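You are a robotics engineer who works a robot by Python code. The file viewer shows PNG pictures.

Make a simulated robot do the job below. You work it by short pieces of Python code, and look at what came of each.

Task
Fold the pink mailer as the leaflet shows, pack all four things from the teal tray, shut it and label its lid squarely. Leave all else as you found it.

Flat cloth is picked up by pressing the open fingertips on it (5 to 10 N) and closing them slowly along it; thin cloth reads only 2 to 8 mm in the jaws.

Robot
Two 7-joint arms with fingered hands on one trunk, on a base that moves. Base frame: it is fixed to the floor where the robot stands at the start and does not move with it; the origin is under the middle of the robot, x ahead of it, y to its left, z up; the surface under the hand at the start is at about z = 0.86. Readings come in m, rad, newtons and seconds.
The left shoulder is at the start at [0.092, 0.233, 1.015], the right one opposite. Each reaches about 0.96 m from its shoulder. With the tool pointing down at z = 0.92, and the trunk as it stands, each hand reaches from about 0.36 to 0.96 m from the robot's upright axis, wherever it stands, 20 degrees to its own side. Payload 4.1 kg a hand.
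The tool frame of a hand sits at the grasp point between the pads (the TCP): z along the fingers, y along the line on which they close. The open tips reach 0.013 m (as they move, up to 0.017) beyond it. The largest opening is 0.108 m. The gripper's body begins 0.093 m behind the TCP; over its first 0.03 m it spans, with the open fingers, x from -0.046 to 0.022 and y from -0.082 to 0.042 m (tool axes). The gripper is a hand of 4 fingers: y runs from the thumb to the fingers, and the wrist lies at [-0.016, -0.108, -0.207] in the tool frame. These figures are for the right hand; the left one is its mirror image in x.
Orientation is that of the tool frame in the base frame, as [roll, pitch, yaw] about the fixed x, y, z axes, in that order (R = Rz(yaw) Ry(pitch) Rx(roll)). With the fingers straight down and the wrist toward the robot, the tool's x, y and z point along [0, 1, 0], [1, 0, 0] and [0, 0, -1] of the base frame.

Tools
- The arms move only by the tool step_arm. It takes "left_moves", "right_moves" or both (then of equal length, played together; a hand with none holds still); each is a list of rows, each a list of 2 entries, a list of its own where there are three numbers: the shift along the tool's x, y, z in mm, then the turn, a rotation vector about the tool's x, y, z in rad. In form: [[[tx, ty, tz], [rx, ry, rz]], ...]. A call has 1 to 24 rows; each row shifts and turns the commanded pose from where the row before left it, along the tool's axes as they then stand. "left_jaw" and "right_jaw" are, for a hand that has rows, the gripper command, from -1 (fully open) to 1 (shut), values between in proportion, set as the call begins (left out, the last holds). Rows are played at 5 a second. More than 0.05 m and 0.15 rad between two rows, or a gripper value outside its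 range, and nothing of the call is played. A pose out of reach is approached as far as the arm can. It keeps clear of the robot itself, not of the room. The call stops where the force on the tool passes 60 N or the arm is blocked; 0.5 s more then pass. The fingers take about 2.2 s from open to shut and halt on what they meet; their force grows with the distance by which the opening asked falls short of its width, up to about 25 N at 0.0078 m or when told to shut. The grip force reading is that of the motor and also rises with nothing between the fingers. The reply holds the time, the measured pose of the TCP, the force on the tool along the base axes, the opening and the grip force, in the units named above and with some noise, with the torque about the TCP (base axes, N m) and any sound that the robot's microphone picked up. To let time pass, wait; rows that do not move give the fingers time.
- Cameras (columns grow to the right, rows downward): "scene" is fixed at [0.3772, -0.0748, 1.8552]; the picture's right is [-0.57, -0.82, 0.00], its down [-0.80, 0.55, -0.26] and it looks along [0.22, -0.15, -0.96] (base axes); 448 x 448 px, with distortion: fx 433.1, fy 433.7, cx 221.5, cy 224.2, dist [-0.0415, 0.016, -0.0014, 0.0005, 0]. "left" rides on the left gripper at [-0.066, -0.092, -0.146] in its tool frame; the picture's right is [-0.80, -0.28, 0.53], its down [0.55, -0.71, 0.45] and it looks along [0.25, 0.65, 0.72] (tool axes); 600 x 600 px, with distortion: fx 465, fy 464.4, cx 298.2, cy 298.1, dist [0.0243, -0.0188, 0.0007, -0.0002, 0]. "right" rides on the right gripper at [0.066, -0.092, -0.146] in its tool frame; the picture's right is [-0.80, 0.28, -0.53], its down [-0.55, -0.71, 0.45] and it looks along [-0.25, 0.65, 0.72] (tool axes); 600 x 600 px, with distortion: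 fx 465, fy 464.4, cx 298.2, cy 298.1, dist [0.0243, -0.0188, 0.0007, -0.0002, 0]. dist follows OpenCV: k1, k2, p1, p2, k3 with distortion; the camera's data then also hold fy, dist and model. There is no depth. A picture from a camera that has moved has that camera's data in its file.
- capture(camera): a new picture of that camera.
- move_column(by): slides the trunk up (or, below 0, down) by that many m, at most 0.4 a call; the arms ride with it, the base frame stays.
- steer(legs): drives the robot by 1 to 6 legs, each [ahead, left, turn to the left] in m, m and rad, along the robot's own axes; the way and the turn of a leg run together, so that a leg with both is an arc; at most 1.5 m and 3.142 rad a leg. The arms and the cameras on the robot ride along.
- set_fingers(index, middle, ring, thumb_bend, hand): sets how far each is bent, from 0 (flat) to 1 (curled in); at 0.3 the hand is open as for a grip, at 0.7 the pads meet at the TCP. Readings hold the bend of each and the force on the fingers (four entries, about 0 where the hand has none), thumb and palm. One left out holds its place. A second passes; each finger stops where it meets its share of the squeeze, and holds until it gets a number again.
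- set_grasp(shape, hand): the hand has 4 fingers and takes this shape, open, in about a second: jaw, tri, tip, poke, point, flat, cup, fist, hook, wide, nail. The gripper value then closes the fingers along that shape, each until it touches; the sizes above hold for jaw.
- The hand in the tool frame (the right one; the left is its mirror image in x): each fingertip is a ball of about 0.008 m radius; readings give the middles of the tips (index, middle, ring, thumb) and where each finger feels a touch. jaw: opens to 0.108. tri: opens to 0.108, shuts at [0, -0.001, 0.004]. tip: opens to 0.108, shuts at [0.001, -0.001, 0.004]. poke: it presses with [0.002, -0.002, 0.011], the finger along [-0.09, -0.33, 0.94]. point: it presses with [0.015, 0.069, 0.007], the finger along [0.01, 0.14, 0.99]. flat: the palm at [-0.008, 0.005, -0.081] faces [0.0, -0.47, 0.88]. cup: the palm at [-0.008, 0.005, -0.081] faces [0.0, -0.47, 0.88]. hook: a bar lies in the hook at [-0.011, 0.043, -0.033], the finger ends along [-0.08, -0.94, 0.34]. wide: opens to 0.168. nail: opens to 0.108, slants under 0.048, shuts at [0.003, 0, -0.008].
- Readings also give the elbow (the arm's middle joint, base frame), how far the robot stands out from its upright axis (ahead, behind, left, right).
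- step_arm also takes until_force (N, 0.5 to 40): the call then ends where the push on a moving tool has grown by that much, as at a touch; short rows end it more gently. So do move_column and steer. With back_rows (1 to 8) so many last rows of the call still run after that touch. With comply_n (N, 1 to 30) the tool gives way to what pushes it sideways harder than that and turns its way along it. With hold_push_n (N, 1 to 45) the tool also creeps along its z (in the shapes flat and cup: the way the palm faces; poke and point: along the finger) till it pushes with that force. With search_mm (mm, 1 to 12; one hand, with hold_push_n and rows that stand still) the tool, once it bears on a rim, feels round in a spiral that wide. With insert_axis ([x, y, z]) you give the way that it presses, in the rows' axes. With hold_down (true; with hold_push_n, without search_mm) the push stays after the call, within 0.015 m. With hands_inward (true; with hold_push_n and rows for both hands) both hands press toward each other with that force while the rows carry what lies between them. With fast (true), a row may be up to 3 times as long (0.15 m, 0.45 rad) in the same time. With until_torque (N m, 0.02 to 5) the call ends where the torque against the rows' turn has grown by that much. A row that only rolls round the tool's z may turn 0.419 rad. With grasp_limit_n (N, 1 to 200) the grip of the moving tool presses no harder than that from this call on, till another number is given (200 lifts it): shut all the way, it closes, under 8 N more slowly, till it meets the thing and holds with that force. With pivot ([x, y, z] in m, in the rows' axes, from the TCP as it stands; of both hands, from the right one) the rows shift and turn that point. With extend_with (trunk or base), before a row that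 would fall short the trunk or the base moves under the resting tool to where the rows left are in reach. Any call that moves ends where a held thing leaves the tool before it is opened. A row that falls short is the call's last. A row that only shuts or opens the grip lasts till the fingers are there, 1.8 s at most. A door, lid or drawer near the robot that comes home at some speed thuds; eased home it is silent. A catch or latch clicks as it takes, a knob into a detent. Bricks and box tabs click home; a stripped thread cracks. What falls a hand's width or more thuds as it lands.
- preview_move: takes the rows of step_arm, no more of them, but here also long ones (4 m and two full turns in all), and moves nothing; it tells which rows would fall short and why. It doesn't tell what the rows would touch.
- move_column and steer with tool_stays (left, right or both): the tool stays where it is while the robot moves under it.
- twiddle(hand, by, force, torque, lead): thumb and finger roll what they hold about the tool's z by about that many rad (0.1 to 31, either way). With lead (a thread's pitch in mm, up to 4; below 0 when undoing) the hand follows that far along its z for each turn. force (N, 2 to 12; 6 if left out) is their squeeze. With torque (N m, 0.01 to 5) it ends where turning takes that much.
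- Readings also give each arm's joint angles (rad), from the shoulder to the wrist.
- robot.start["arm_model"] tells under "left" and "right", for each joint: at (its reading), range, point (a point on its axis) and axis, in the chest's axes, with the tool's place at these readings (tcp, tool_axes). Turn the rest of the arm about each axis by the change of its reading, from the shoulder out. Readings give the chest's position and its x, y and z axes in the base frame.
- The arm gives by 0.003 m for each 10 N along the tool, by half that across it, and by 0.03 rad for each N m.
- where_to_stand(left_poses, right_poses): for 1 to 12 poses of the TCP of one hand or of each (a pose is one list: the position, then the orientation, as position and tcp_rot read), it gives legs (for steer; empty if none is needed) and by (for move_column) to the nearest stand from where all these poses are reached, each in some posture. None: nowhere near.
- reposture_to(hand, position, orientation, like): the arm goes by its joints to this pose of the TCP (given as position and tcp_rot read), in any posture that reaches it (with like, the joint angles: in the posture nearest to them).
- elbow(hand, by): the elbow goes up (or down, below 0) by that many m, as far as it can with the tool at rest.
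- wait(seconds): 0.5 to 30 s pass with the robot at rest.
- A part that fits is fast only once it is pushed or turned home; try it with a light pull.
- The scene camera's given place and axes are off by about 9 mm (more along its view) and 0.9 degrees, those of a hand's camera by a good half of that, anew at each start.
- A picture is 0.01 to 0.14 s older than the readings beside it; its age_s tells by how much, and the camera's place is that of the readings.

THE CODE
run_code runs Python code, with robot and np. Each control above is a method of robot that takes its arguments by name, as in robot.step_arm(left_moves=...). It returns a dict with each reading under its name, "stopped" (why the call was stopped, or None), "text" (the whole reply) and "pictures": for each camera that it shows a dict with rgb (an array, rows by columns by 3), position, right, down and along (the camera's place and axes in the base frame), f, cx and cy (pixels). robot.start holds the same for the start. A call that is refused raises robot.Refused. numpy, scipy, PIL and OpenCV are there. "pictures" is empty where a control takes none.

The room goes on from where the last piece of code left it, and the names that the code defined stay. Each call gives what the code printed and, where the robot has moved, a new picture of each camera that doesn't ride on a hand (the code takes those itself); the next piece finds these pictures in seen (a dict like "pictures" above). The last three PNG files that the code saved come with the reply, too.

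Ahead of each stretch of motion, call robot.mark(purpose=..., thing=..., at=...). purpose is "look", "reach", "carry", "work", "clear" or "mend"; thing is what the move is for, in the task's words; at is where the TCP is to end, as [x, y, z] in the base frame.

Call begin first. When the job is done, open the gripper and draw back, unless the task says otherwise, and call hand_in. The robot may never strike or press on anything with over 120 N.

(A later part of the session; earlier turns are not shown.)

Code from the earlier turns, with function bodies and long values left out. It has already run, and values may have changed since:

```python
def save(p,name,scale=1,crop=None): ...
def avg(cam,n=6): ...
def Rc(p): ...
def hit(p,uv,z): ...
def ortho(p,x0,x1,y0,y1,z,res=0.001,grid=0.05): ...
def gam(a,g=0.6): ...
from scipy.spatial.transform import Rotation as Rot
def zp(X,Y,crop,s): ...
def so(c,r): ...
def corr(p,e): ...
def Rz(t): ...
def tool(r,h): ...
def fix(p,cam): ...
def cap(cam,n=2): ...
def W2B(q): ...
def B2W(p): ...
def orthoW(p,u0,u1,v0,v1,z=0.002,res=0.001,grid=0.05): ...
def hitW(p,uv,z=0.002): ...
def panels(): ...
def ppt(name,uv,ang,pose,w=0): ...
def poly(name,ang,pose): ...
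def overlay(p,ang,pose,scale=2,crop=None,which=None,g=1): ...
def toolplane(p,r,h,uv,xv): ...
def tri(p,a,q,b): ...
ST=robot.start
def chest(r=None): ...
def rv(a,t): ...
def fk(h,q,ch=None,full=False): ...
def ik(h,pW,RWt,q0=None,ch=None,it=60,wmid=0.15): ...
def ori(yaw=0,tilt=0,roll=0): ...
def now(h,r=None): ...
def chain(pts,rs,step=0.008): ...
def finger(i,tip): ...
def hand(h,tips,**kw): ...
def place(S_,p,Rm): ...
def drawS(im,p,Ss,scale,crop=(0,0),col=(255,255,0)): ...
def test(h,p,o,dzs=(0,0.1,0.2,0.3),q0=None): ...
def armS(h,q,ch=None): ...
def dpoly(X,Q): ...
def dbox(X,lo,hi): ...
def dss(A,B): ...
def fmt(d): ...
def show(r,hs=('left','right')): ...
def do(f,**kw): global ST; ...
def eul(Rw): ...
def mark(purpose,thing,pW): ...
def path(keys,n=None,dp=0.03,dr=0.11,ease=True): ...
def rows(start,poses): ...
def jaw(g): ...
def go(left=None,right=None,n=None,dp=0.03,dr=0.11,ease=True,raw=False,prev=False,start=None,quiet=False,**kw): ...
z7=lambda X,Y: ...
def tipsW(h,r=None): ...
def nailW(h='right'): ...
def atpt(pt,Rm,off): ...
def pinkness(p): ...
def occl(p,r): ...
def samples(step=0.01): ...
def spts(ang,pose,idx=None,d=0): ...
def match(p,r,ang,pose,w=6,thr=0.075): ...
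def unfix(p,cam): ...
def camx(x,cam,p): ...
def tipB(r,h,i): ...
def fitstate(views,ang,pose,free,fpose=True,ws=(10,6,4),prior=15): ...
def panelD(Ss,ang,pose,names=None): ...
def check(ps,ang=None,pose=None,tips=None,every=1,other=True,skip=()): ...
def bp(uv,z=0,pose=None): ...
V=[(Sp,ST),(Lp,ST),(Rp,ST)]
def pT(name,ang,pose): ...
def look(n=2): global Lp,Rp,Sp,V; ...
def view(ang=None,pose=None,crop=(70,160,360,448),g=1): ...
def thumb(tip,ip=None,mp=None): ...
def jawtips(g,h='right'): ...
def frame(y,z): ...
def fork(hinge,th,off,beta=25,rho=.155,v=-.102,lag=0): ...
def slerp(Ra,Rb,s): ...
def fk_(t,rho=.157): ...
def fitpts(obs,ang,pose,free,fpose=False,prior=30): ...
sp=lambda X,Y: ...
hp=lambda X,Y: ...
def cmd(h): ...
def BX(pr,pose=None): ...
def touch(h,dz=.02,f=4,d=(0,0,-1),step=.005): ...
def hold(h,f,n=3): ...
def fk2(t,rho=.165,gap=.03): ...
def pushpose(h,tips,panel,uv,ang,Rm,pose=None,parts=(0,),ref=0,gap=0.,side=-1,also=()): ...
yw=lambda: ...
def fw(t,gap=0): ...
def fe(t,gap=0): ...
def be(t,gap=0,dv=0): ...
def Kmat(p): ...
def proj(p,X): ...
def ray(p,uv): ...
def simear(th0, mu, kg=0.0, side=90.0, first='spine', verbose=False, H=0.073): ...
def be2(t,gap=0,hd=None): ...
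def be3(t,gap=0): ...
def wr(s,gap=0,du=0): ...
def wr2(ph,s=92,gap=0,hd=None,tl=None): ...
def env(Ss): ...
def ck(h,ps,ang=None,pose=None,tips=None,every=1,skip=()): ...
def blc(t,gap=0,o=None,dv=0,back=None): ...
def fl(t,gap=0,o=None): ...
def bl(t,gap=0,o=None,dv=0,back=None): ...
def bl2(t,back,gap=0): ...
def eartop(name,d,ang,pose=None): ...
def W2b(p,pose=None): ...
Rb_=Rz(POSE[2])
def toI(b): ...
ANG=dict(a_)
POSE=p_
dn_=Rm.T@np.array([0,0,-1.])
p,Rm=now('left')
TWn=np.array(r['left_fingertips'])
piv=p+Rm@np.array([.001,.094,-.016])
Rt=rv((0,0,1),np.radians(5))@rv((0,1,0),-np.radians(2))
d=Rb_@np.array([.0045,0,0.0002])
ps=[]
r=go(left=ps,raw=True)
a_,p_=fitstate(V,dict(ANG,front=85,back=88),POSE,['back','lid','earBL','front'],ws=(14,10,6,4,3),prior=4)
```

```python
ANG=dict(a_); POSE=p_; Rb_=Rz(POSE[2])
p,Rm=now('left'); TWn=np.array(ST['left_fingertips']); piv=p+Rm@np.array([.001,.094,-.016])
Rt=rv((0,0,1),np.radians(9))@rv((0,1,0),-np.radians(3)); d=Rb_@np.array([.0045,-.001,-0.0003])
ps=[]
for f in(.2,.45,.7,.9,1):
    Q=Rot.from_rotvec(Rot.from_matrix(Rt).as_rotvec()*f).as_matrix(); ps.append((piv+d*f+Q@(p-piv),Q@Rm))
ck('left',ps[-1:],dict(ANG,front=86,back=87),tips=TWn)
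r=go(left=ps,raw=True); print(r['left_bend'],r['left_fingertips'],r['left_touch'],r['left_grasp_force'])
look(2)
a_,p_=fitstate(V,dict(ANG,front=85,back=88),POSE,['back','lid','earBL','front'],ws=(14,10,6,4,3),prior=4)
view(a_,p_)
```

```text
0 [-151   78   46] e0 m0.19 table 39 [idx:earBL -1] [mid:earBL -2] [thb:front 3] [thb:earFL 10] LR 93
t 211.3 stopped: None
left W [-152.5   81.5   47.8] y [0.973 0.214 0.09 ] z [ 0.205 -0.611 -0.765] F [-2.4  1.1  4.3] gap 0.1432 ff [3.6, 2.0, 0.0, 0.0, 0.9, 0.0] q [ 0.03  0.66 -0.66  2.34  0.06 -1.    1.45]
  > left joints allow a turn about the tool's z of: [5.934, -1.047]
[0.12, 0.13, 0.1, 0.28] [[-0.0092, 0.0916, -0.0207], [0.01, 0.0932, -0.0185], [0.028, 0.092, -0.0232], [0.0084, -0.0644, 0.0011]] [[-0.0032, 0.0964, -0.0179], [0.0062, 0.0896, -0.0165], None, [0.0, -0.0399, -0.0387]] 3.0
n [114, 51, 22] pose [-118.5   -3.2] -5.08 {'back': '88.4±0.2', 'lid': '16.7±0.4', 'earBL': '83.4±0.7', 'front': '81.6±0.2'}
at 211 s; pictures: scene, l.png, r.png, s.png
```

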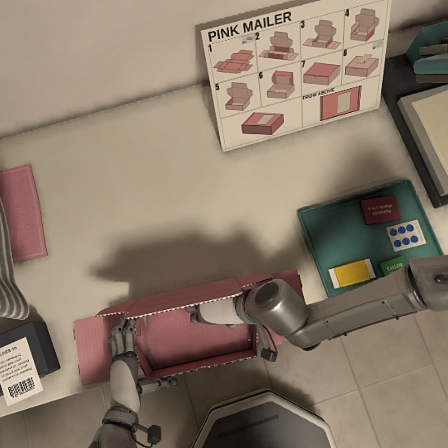

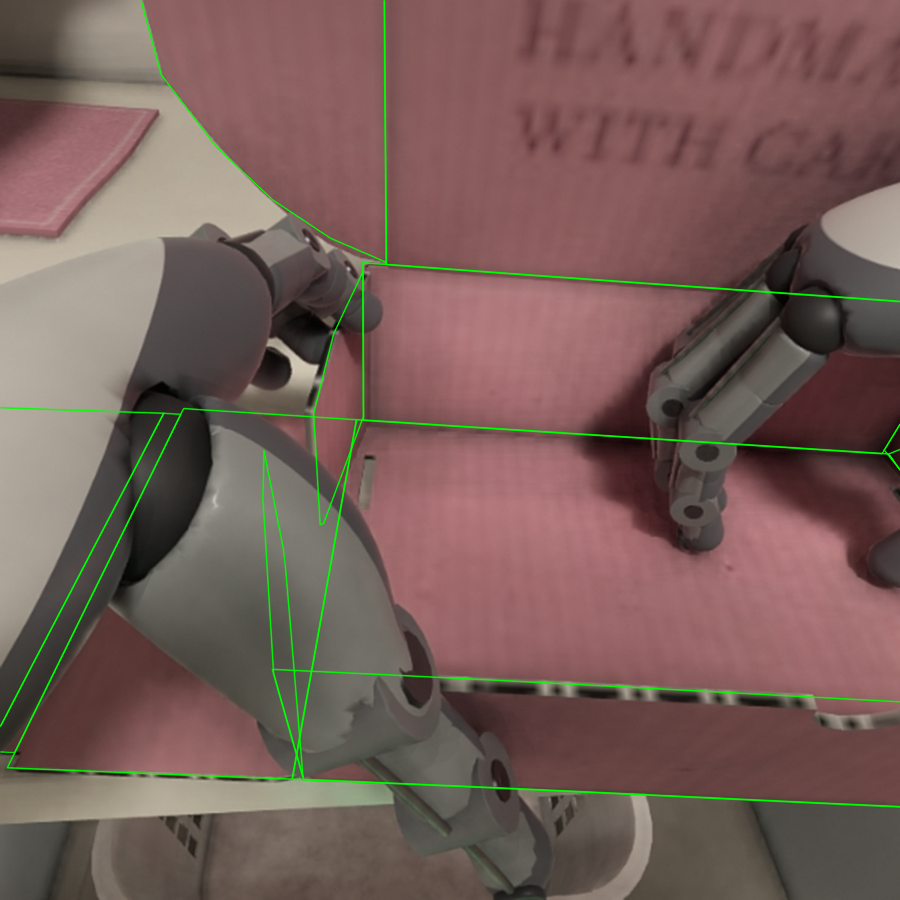

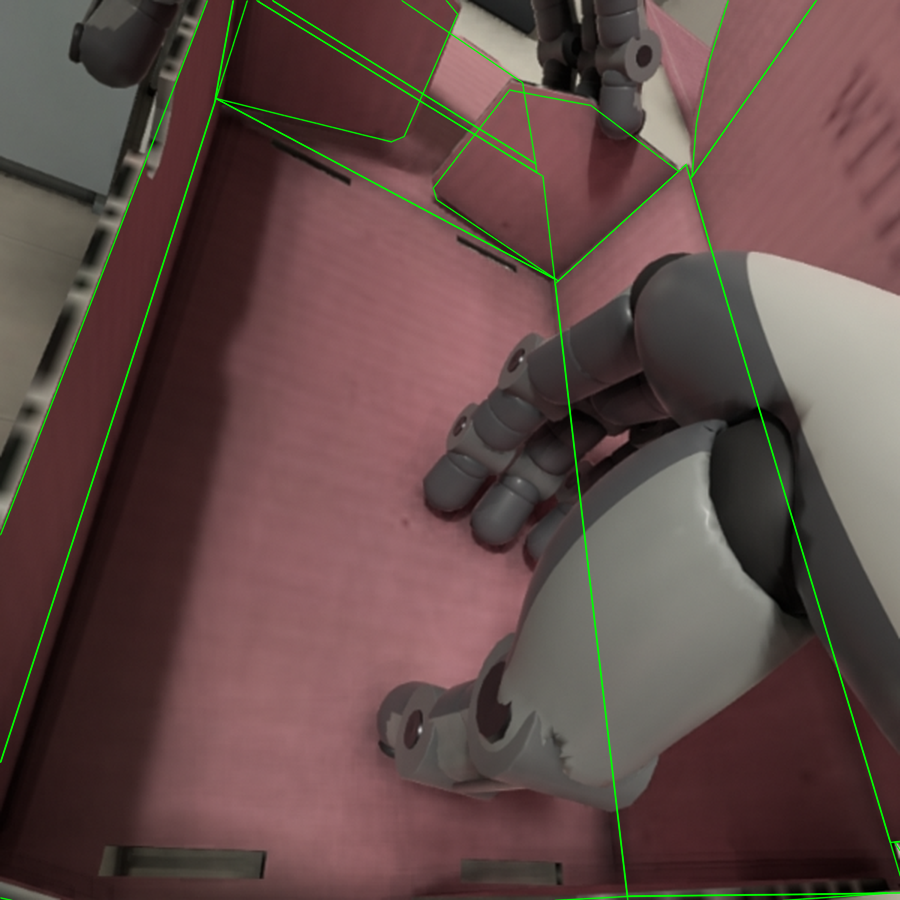

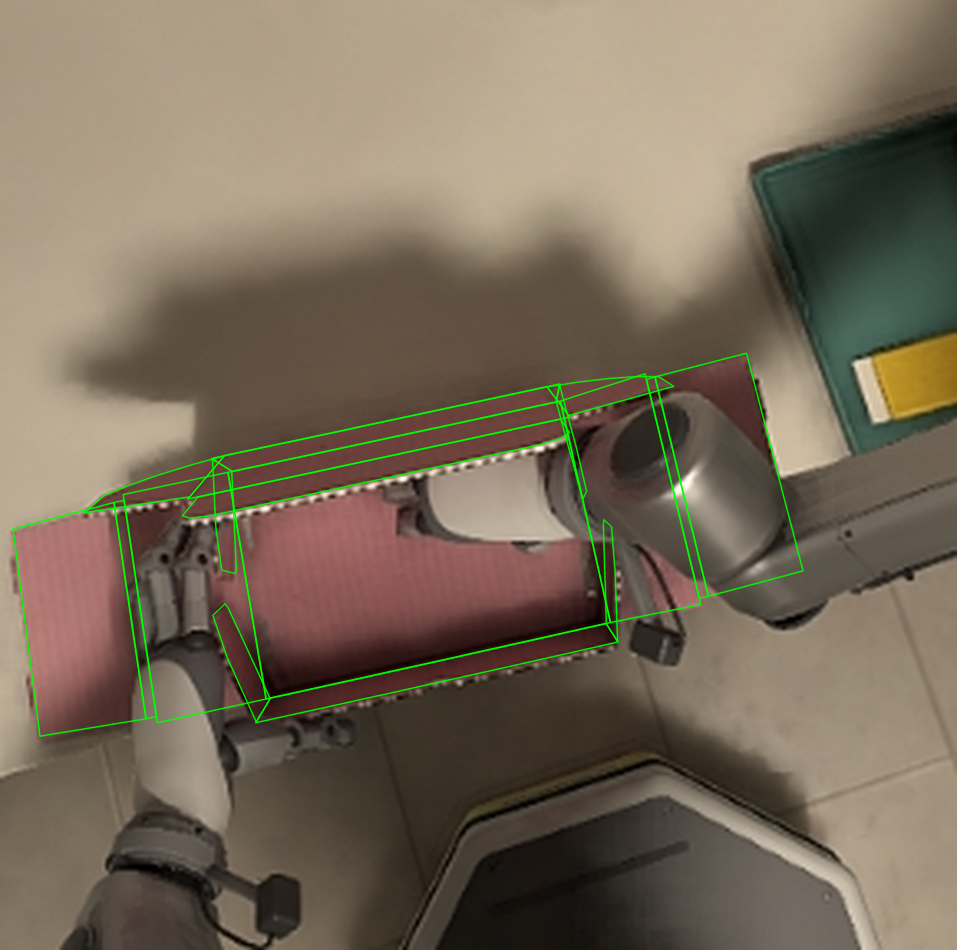

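```python
ANG=dict(a_); POSE=p_
pc,Rm=cmd('left'); dn_=Rm.T@np.array([0,0,-1.]); st=Rm.T@(Rz(POSE[2])@np.array([.001,0,0]))*1e3
r=do(robot.step_arm,left_moves=[[list(map(float,st)),[0,0,0]]]*2+[[[0,0,0],[0,0,0]]]*2,hold_push_n=6,hold_down=True,insert_axis=[float(x_) for x_ in dn_]); show(r,('left','right')); print(r['left_bend'],r['left_fingertips'],r['left_touch'],r.get('left_still pressing with'))
print([(W2b(t)*1e3).round(1) for t in tipsW('left')])
look(2)
a_,p_=fitstate(V,dict(ANG,front=83,back=87),POSE,['back','lid','earBL','front','earFR','sideR'],ws=(8,6,4,3),prior=4)
view(a_,p_)
```

```text
t 212.3 stopped: None
left W [-150.4   80.4   46.1] y [0.971 0.217 0.097] z [ 0.213 -0.611 -0.763] F [-2.5  1.2  4.8] gap 0.1435 ff [3.8, 2.2, 0.0, 0.0, 1.2, 0.0] q [ 0.03  0.66 -0.66  2.33  0.05 -0.99  1.45]
right W [-111.   -49.7   17.1] y [0.389 0.921 0.019] z [ 0.009  0.016 -1.   ] F [ 0.7 -1.2 17.2] gap 0.0503 ff [0.1, 0.0, 0.0, 0.0, 17.4, 0.0] q [ 1.42  0.77 -1.97  1.98  0.48 -0.39  1.07]
  > left joints allow a turn about the tool's z of: [5.934, -1.047]
[0.11, 0.13, 0.1, 0.28] [[-0.0092, 0.0916, -0.0207], [0.0099, 0.093, -0.02], [0.028, 0.092, -0.0232], [0.0084, -0.0644, 0.0011]] [[-0.0044, 0.0974, -0.0192], [0.0056, 0.0902, -0.0169], None, [0.0001, -0.0394, -0.0394]] 6
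[array([ 43.8, 113.4,  76.7]), array([ 42. , 127.8,  64. ]), array([ 37.1, 142.9,  54.8]), array([-101.4,   66.7,   33.6])]
n [124, 49, 19] pose [-119.9   -3.5] -4.93 {'back': '85.3±0.3', 'lid': '21.3±0.4', 'earBL': '82.6±0.8', 'front': '83.7±0.2', 'earFR': '79.3±4.0', 'sideR': '39.7±0.9'}
at 212 s; pictures: scene, l.png, r.png, s.png
```

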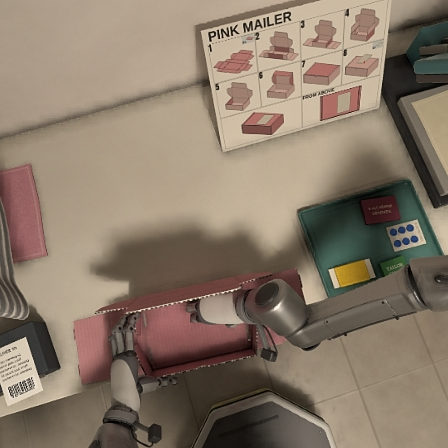

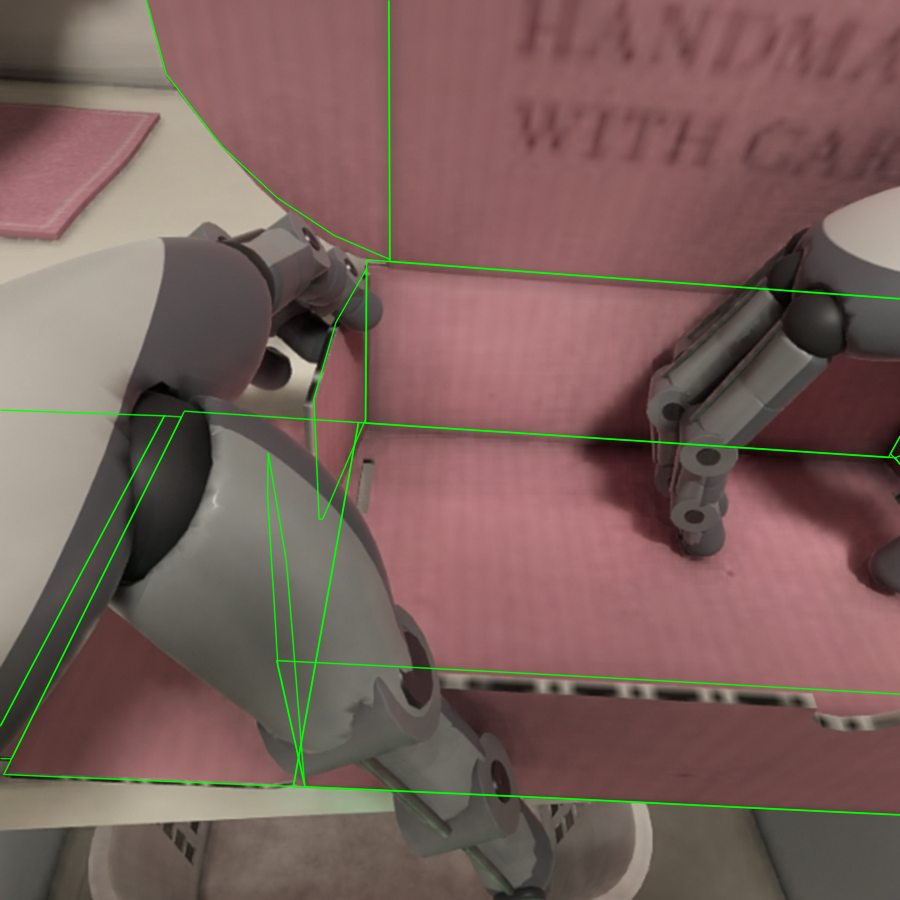

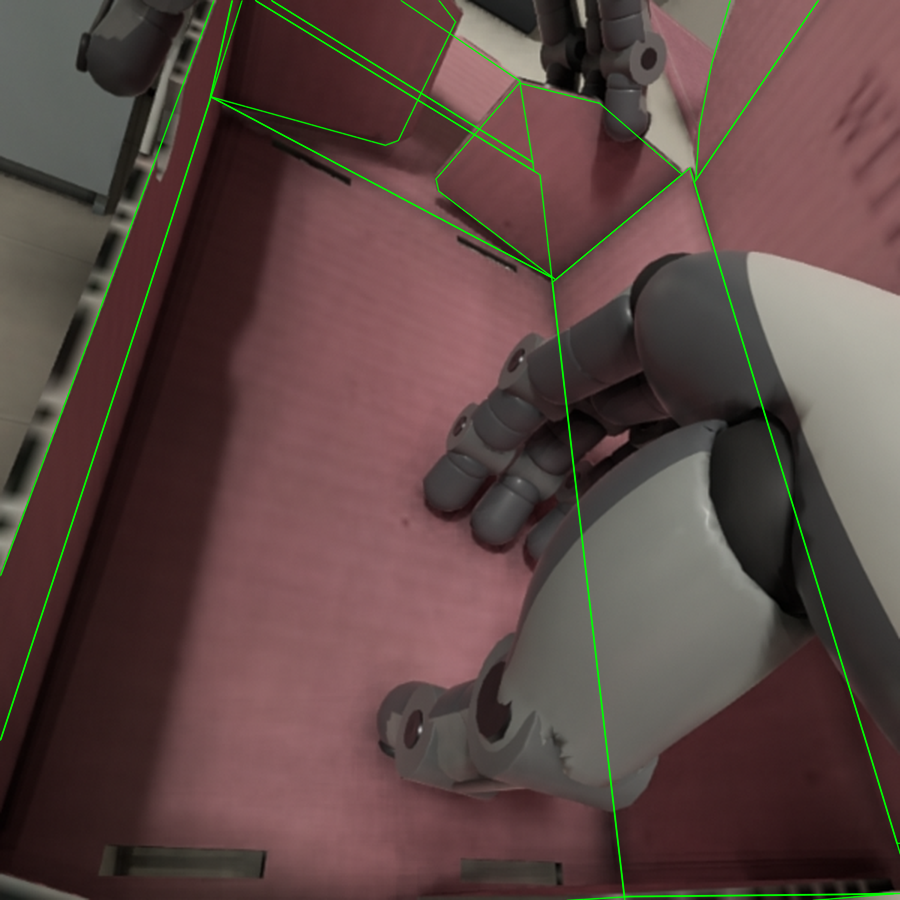

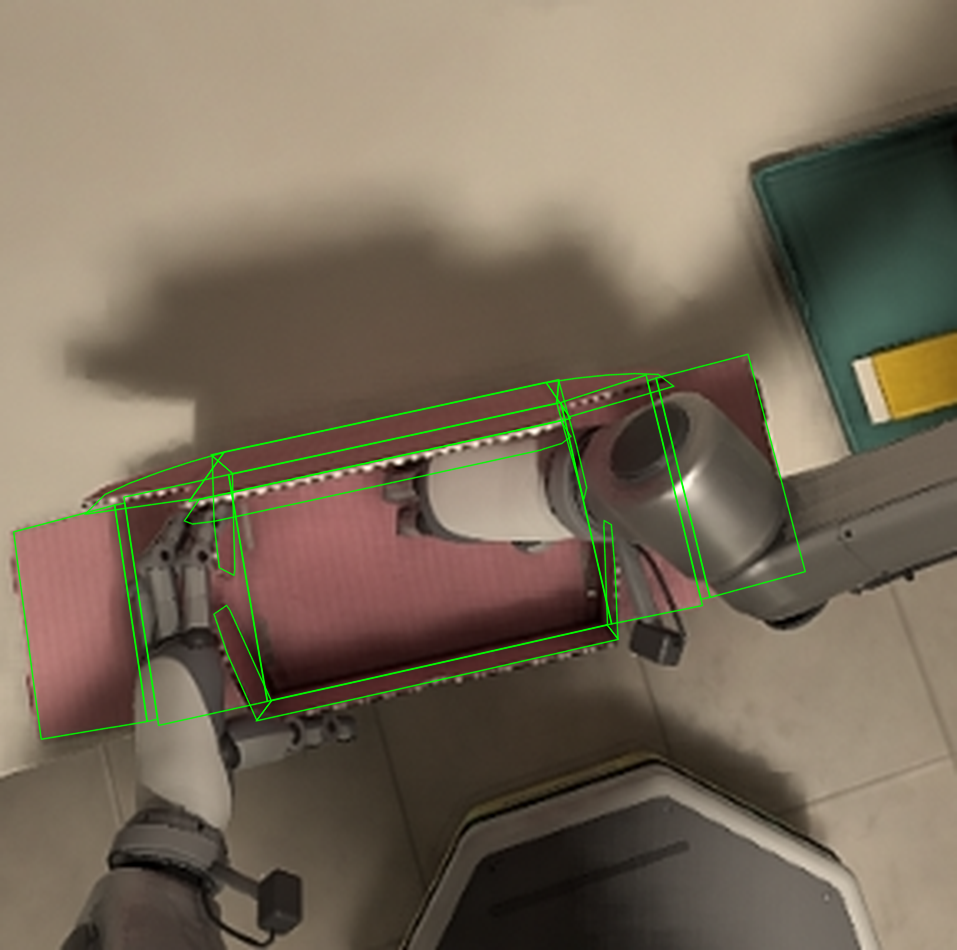

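```python
ANG=dict(a_,lid=18.5,back=85.8); POSE=[-.1198,-.0028,np.radians(-4.93)]; yb=np.degrees(POSE[2]); TJ=np.array(ST['right_fingertips']); TJ[3]=[-.0025,-.0326,.0028]; TJ[1,1]=.033
Rl=ori(58+yb,12,0)
def lidp(l,gap=0): return pushpose('right',TJ,'lid',(.268,-.005),dict(ANG,lid=l),Rl,gap=gap,parts=(0,1,2,4),ref=2,side=1,also=('tuck',))
for l in(18,8,0,-9): print(l,end=' '); ck('right',[lidp(l)],dict(ANG,lid=l),tips=TJ)
def wf(s,ph,L,tl,hd=82,gap=0,u=-.002):
    p1=min(ph,90) if ph>50 else ph/2
    A=dict(ANG,lid=-5,sideR=s,spineR=p1,innerR=ph-p1,earFR=90,earBR=90)
    return pushpose('right',TJ,'innerR',(u,-.197-L),A,ori(hd+yb,tl,0),gap=gap,parts=(0,1,2),ref=1),A
for s,ph,L,tl in((40,0,.058,52),(50,3,.058,52),(65,6,.056,50),(80,10,.052,48),(90,15,.048,46),(91,30,.045,45),(91,45,.043,44),(91,60,.042,40),(91,75,.042,33),(90,90,.042,26),(90,105,.045,17),(90,120,.05,8),(90,135,.058,1)):
    P_,A=wf(s,ph,L,tl,hd=np.interp(s,[40,90],[76,86])); print(s,ph,'thumb',(W2b(P_[0]+P_[1]@TJ[3])*1e3).round(),end=' '); ck('right',[P_],A,tips=TJ)
```

```text
18 0 [-135  -20  177] e0 m0.21  [rng:tuck -0] [rng:lid 5] [body:tuck 1] LR 113
8 0 [-108  -22  185] e0 m0.28  [rng:tuck -0] [rng:lid 3] [body:tuck 9] LR 123
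0 0 [-85 -24 188] e0 m0.34  [rng:lid -0] [rng:tuck -0] LR 129
-9 0 [-63 -26 186] e0 m0.41  [mid:lid 12] [rng:lid -0] [rng:tuck -0] LR 133
40 0 thumb [ -19. -277.   20.] 0 [-159 -259   48] e0 m0.76 table 12 tray 5 [idx:innerR 2] [mid:innerR 2] [rng:innerR 11] LR 298
50 3 thumb [ -18. -256.   47.] 0 [-157 -239   75] e0 m0.69 table 39 tray 38 [idx:innerR 2] [mid:innerR 2] [rng:innerR 10] LR 283
65 6 thumb [ -16. -223.   73.] 0 [-153 -205  100] e0 m0.62  [idx:innerR 2] [mid:innerR 2] [rng:innerR 9] LR 257
80 10 thumb [ -14. -185.   85.] 0 [-149 -166  111] e0 m0.59  [idx:innerR 2] [mid:innerR 3] [rng:innerR 8] LR 227
90 15 thumb [ -13. -160.   84.] 0 [-146 -140  110] e0 m0.59  [idx:innerR 2] [mid:innerR 3] [rng:innerR 7] LR 203
91 30 thumb [ -13. -146.   80.] 0 [-144 -126  105] e0 m0.59  [idx:innerR 2] [mid:innerR 3] [rng:innerR 7] LR 189
91 45 thumb [ -13. -136.   74.] 0 [-144 -116   98] e0 m0.59  [idx:innerR 2] [mid:innerR 2] [rng:innerR 7] LR 178
91 60 thumb [ -13. -128.   66.] 0 [-143 -106   89] e0 m0.58  [idx:innerR 2] [mid:innerR 2] [rng:innerR 6] [thb:sideR 4] [thb:earFR 6] LR 164
91 75 thumb [ -13. -125.   61.] 0 [-142 -101   82] e0 m0.54  [idx:innerR 2] [mid:innerR 2] [rng:innerR 6] [thb:sideR 1] [thb:earFR 3] LR 154
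90 90 thumb [ -14. -127.   57.] 0 [-142 -100   74] e0 m0.51  [idx:innerR 2] [mid:innerR 2] [rng:innerR 5] [thb:sideR 2] [thb:earFR 5] LR 148
90 105 thumb [ -14. -126.   55.] 0 [-142  -97   67] e0 m0.47  [idx:innerR 2] [mid:innerR 2] [rng:innerR 5] [thb:sideR 1] [thb:earFR 4] LR 141
90 120 thumb [ -14. -126.   50.] 0 [-142  -95   58] e0 m0.45  [idx:innerR 3] [mid:innerR 2] [rng:innerR 4] [thb:sideR 1] [thb:earFR 4] LR 132
90 135 thumb [ -14. -127.   41.] 0 [-142  -95   44] e0 m0.40 table 33 [idx:innerR 3] [mid:innerR 2] [rng:innerR 4] [thb:sideR 2] [thb:spineR 2] LR 126
at 212 s; pictures: none, as the robot has not moved
```

```python
p,Rm=cmd('right'); Rl=ori(62+yb,6,0)
LP=pushpose('right',TJ,'lid',(.255,.0),dict(ANG,lid=-9),Rl,parts=(0,1,2,4),ref=2,side=1,also=('tuck',))
keys=[(p,Rm),(p+[-.003,0,.04],Rm),(np.array([-.118,-.04,.115]),ori(64+yb,4,0)),(np.array([-.10,-.028,.16]),Rl),LP]
ap=path(keys,13)
def lidneed(P_):
    Hh=place(hand('right',TJ)[0],*P_)
    for l in np.arange(19,-20,-1.):
        if min(panelD(Hh,dict(ANG,lid=l),POSE,['lid','tuck','dustR']).values())>0 and (W2b(Hh[:,:3][np.argmax(Hh[:,0])])[0]<.0817+max(Hh[np.argmax(Hh[:,0]),2]-.072,0)*np.tan(np.radians(90-85.8-l))): return l
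print([lidneed(P_) for P_ in ap]); ck('right',ap,dict(ANG,lid=-9),tips=TJ,every=3)
mark('work','nudge the lid back, clear of the side wall',LP[0])
r=go(right=ap,raw=True,start={'right':(p,Rm)}); show(r,('left',)); print(r.get('left_still pressing with'))
look(2)
a_,p_=fitstate(V,dict(ANG,lid=-8),POSE,['back','lid','earBL','front','earFR','earBR','sideR'],ws=(12,8,6,4,3),prior=4)
view(a_,p_)
```

```text
[np.float64(19.0), np.float64(19.0), np.float64(18.0), np.float64(16.0), np.float64(15.0), np.float64(14.0), np.float64(14.0), np.float64(11.0), np.float64(7.0), np.float64(4.0), np.float64(0.0), np.float64(-5.0), np.float64(-10.0)]
0 [-112  -49   21] e0 m0.54 table 9 [idx:base 8] [mid:base 8] [rng:base 11] [thb:base 7] LR 94
3 [-115  -49   63] e0 m0.45  LR 97
6 [-118  -40  116] e0 m0.34  LR 106
9 [-98 -28 162] e0 m0.35  LR 114
12 [-66 -24 177] e0 m0.43  [rng:lid -0] [rng:tuck 2] LR 122
t 213.5 stopped: stopped in row 4 (left hand): the held thing left the tool; the commanded pose is now the measured one
right W [-114.3  -50.8   37. ] y [0.388 0.921 0.031] z [ 0.01   0.029 -1.   ] F [ 0.9 -0.1 -0.6] gap 0.0501 ff [0.0, 0.0, 0.1, 0.1, 0.1, 0.0] q [ 1.45  0.8  -1.96  2.03  0.5  -0.4   1.07]
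  > right joints allow a turn about the tool's z of: [2.269, -3.84]
  > stopped in row 4 (left hand): the held thing left the tool; the commanded pose is now the measured one
t 213.5 stopped: stopped in row 4 (left hand): the held thing left the tool; the commanded pose is now the measured one
left W [-150.5   81.    43.3] y [0.972 0.217 0.094] z [ 0.21  -0.613 -0.762] F [-2.1  1.3  4.9] gap 0.144 ff [4.1, 2.4, 0.0, 0.1, 0.3, 0.0] q [ 0.02  0.65 -0.66  2.33  0.05 -0.99  1.45]
  > right joints allow a turn about the tool's z of: [2.269, -3.84]
  > stopped in row 4 (left hand): the held thing left the tool; the commanded pose is now the measured one
6
n [81, 20, 78] pose [-123.8   -4.2] -5.14 {'back': '82.4±0.3', 'lid': '32.1±0.4', 'earBL': '83.5±0.7', 'front': '88.5±0.2', 'earFR': '79.6±3.9', 'earBR': '87.7±4.0', 'sideR': '39.9±0.9'}
at 214 s; pictures: scene, l.png, r.png, s.png
```

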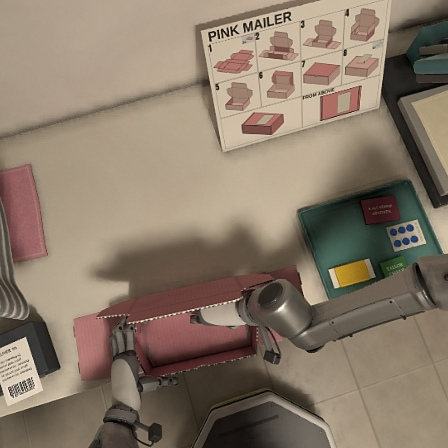

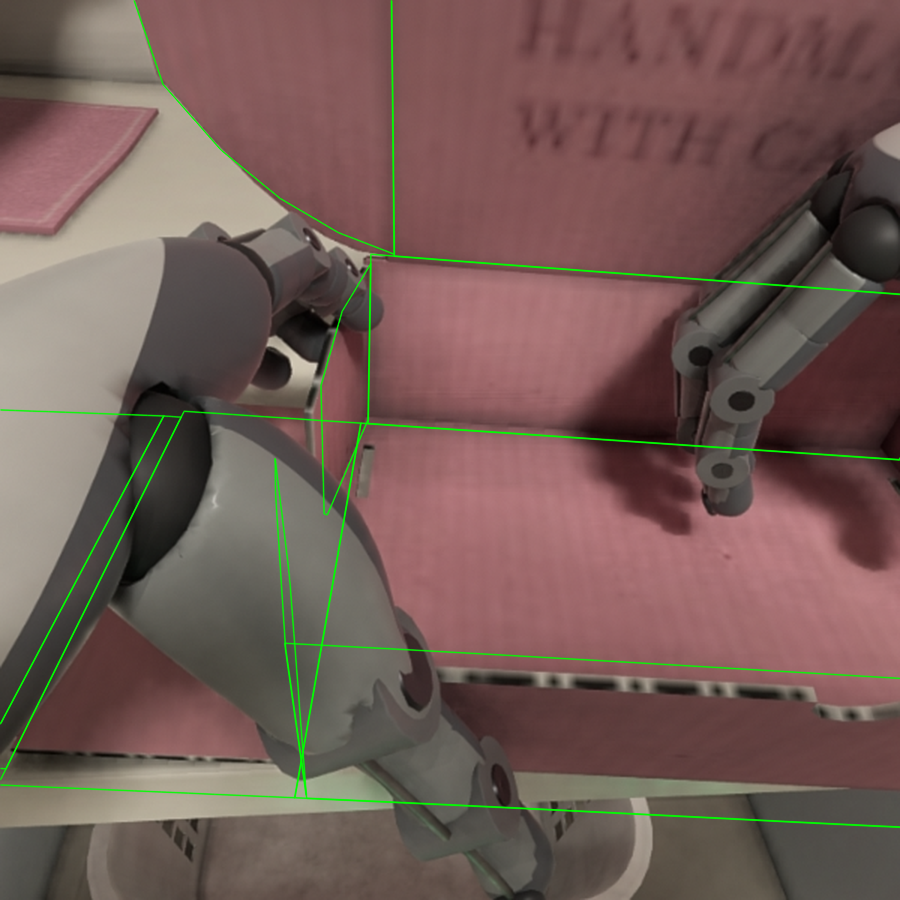

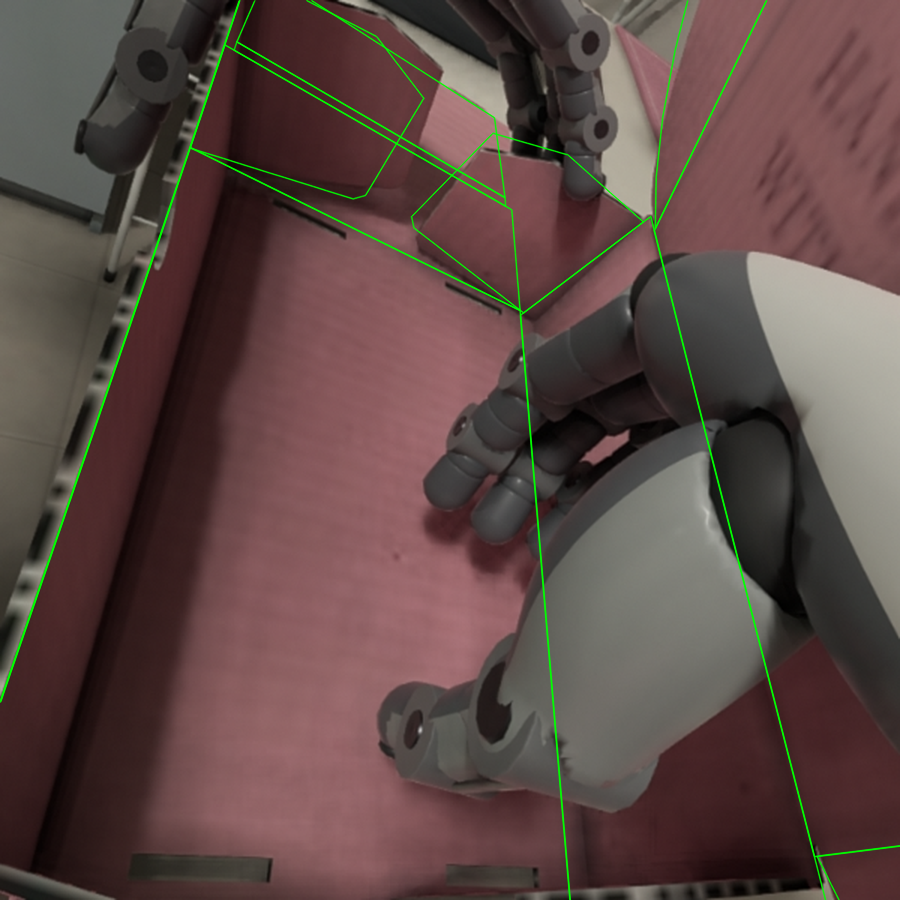

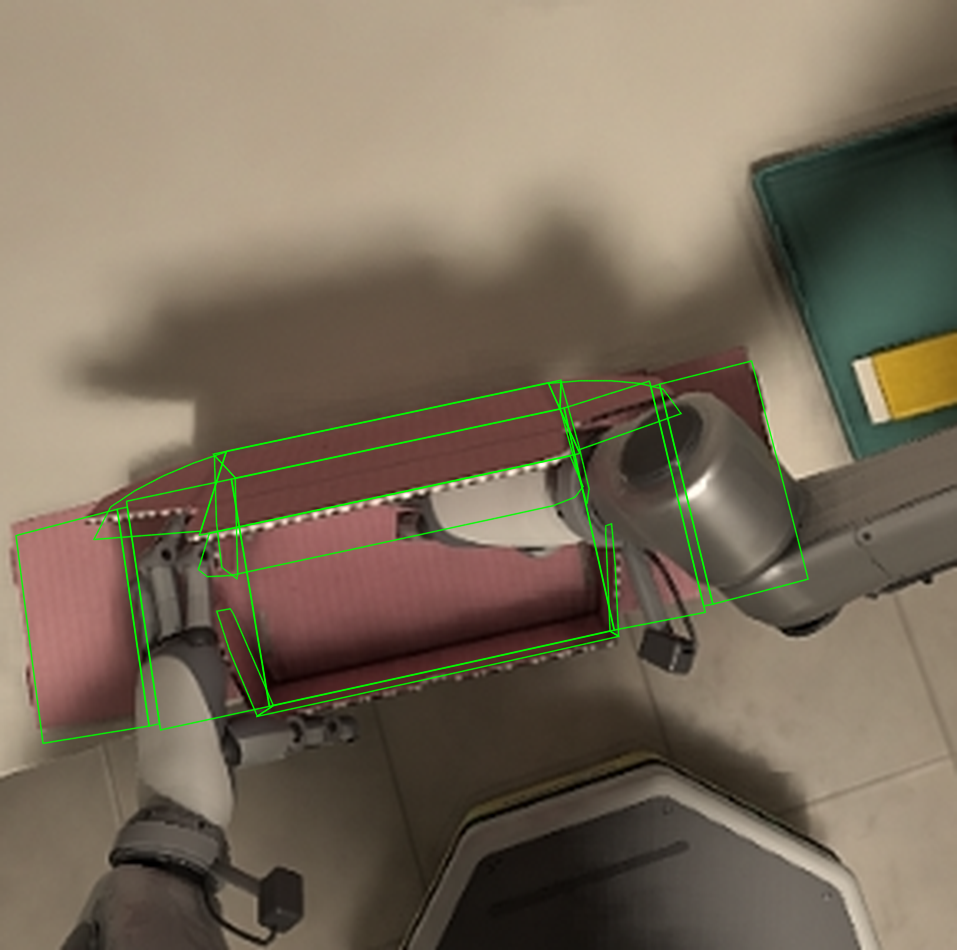

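```python
a_,p_=fitstate(V,dict(ANG,lid=18,back=90.5,front=78),[-.1135,-.002,np.radians(-4.9)],['back','lid','earBL','front','earFR','earFL','sideR'],ws=(8,6,4,3),prior=4)
view(a_,p_); print(ST['left_bend'],ST['left_fingertips'],ST['left_touch']); print([(W2b(t,p_)*1e3).round(1) for t in tipsW('left')])
```

```text
n [119, 38, 29] pose [-114.1   -2.9] -4.97 {'back': '90.2±0.2', 'lid': '17.9±0.4', 'earBL': '83.1±0.7', 'front': '80.7±0.2', 'earFR': '79.9±4.1', 'earFL': '71.9±4.7', 'sideR': '38.5±1.2'}
[0.11, 0.13, 0.1, 0.27] [[-0.0099, 0.0921, -0.0201], [0.0098, 0.0942, -0.0201], [0.028, 0.092, -0.0232], [0.0076, -0.0655, 0.0008]] [[-0.004, 0.0964, -0.0205], [0.0051, 0.0904, -0.0176], None, None]
[array([ 40.3, 112.5,  73.6]), array([ 38.9, 127.9,  61.2]), array([ 32.9, 142.6,  51.7]), array([-106.8,   65.9,   31.7])]
at 214 s; pictures: l.png, r.png, s.png
```

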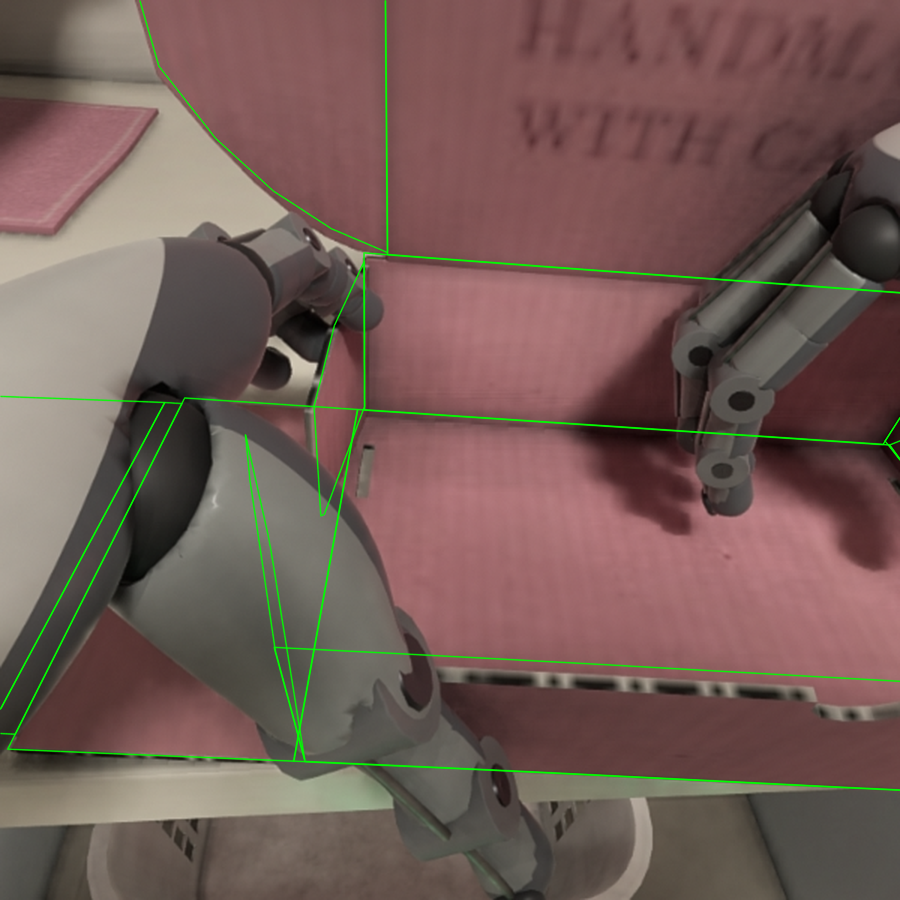

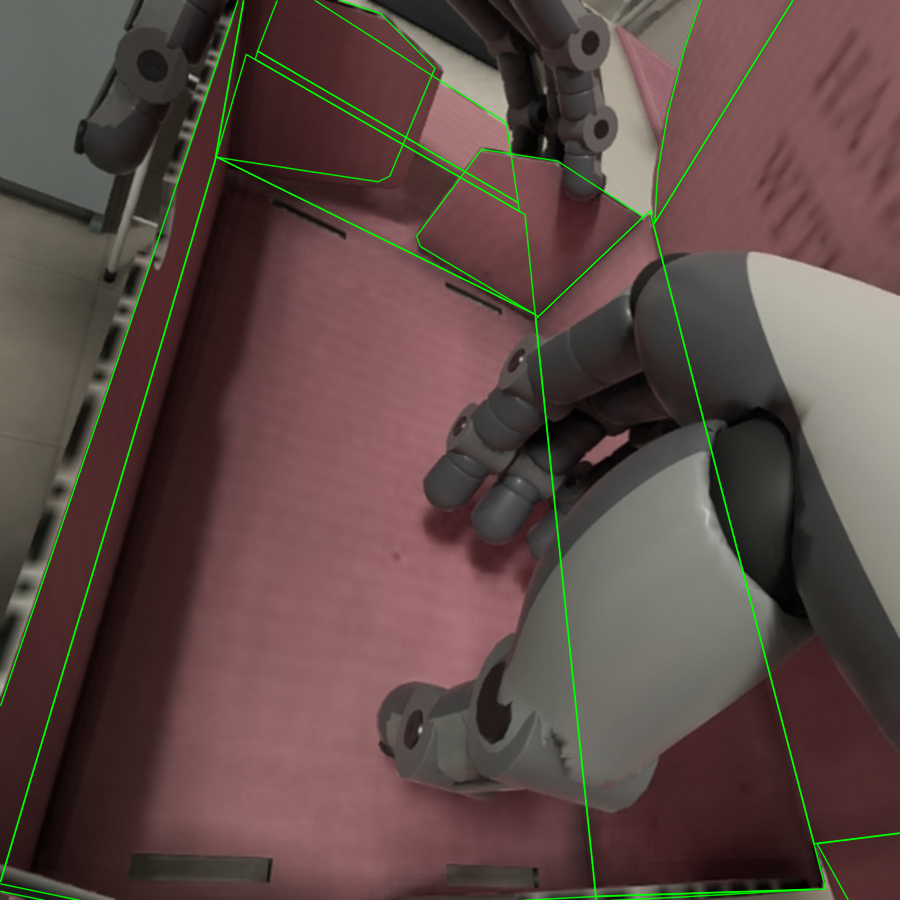

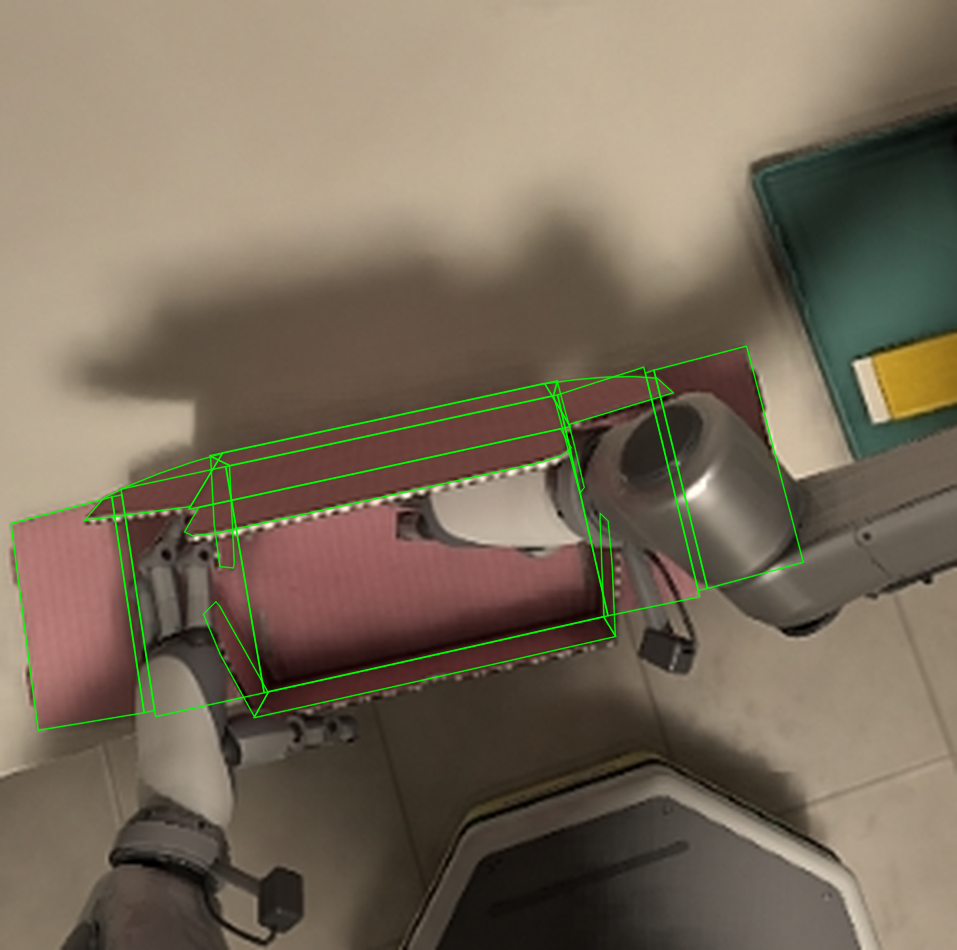

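```python
ANG=dict(a_,front=80,earFL=75); POSE=p_; yb=np.degrees(POSE[2])
p,Rm=now('right')
LP=pushpose('right',TJ,'lid',(.255,.0),dict(ANG,lid=-13),Rl,parts=(0,1,2,4),ref=2,side=1,also=('tuck',))
keys=[(p,Rm),(np.array([-.118,-.04,.105]),ori(64+yb,4,0)),(np.array([-.10,-.028,.158]),Rl),LP]
ap=path(keys,11)
r=go(right=ap,raw=True); show(r,('left',)); print(r.get('left_still pressing with'))
look(2)
a_,p_=fitstate(V,dict(ANG,lid=-12),POSE,['back','lid','earBL','front','earFR','earBR','sideR'],ws=(12,8,6,4,3),prior=4)
view(a_,p_)
```

```text
t 216.9 stopped: None
right W [-68.9 -21.7 177.6] y [0.537 0.837 0.104] z [ 0.059  0.086 -0.995] F [-0.  -0.6  0.1] gap 0.0501 ff [0.0, 0.1, 0.4, 0.0, 0.0, 0.0] q [ 1.7   0.86 -1.87  2.1   0.73 -0.49  1.17]
  > right joints allow a turn about the tool's z of: [2.269, -3.665]
t 216.9 stopped: None
left W [-148.1   80.5   38.7] y [0.971 0.216 0.099] z [ 0.213 -0.609 -0.764] F [0.  0.6 5.4] gap 0.1452 ff [3.8, 2.3, 0.1, 0.0, 0.0, 0.1] q [ 0.02  0.65 -0.66  2.32  0.04 -0.98  1.44]
  > right joints allow a turn about the tool's z of: [2.269, -3.665]
6
n [18, 25, 10] pose [-112.4   -3. ] 1.81 {'back': '82.8±1.4', 'lid': '1.6±1.8', 'earBL': '89.7±0.7', 'front': '81.6±0.9', 'earFR': '79.9±4.0', 'earBR': '87.7±4.0', 'sideR': '38.5±4.0'}
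at 217 s; pictures: scene, l.png, r.png, s.png
```

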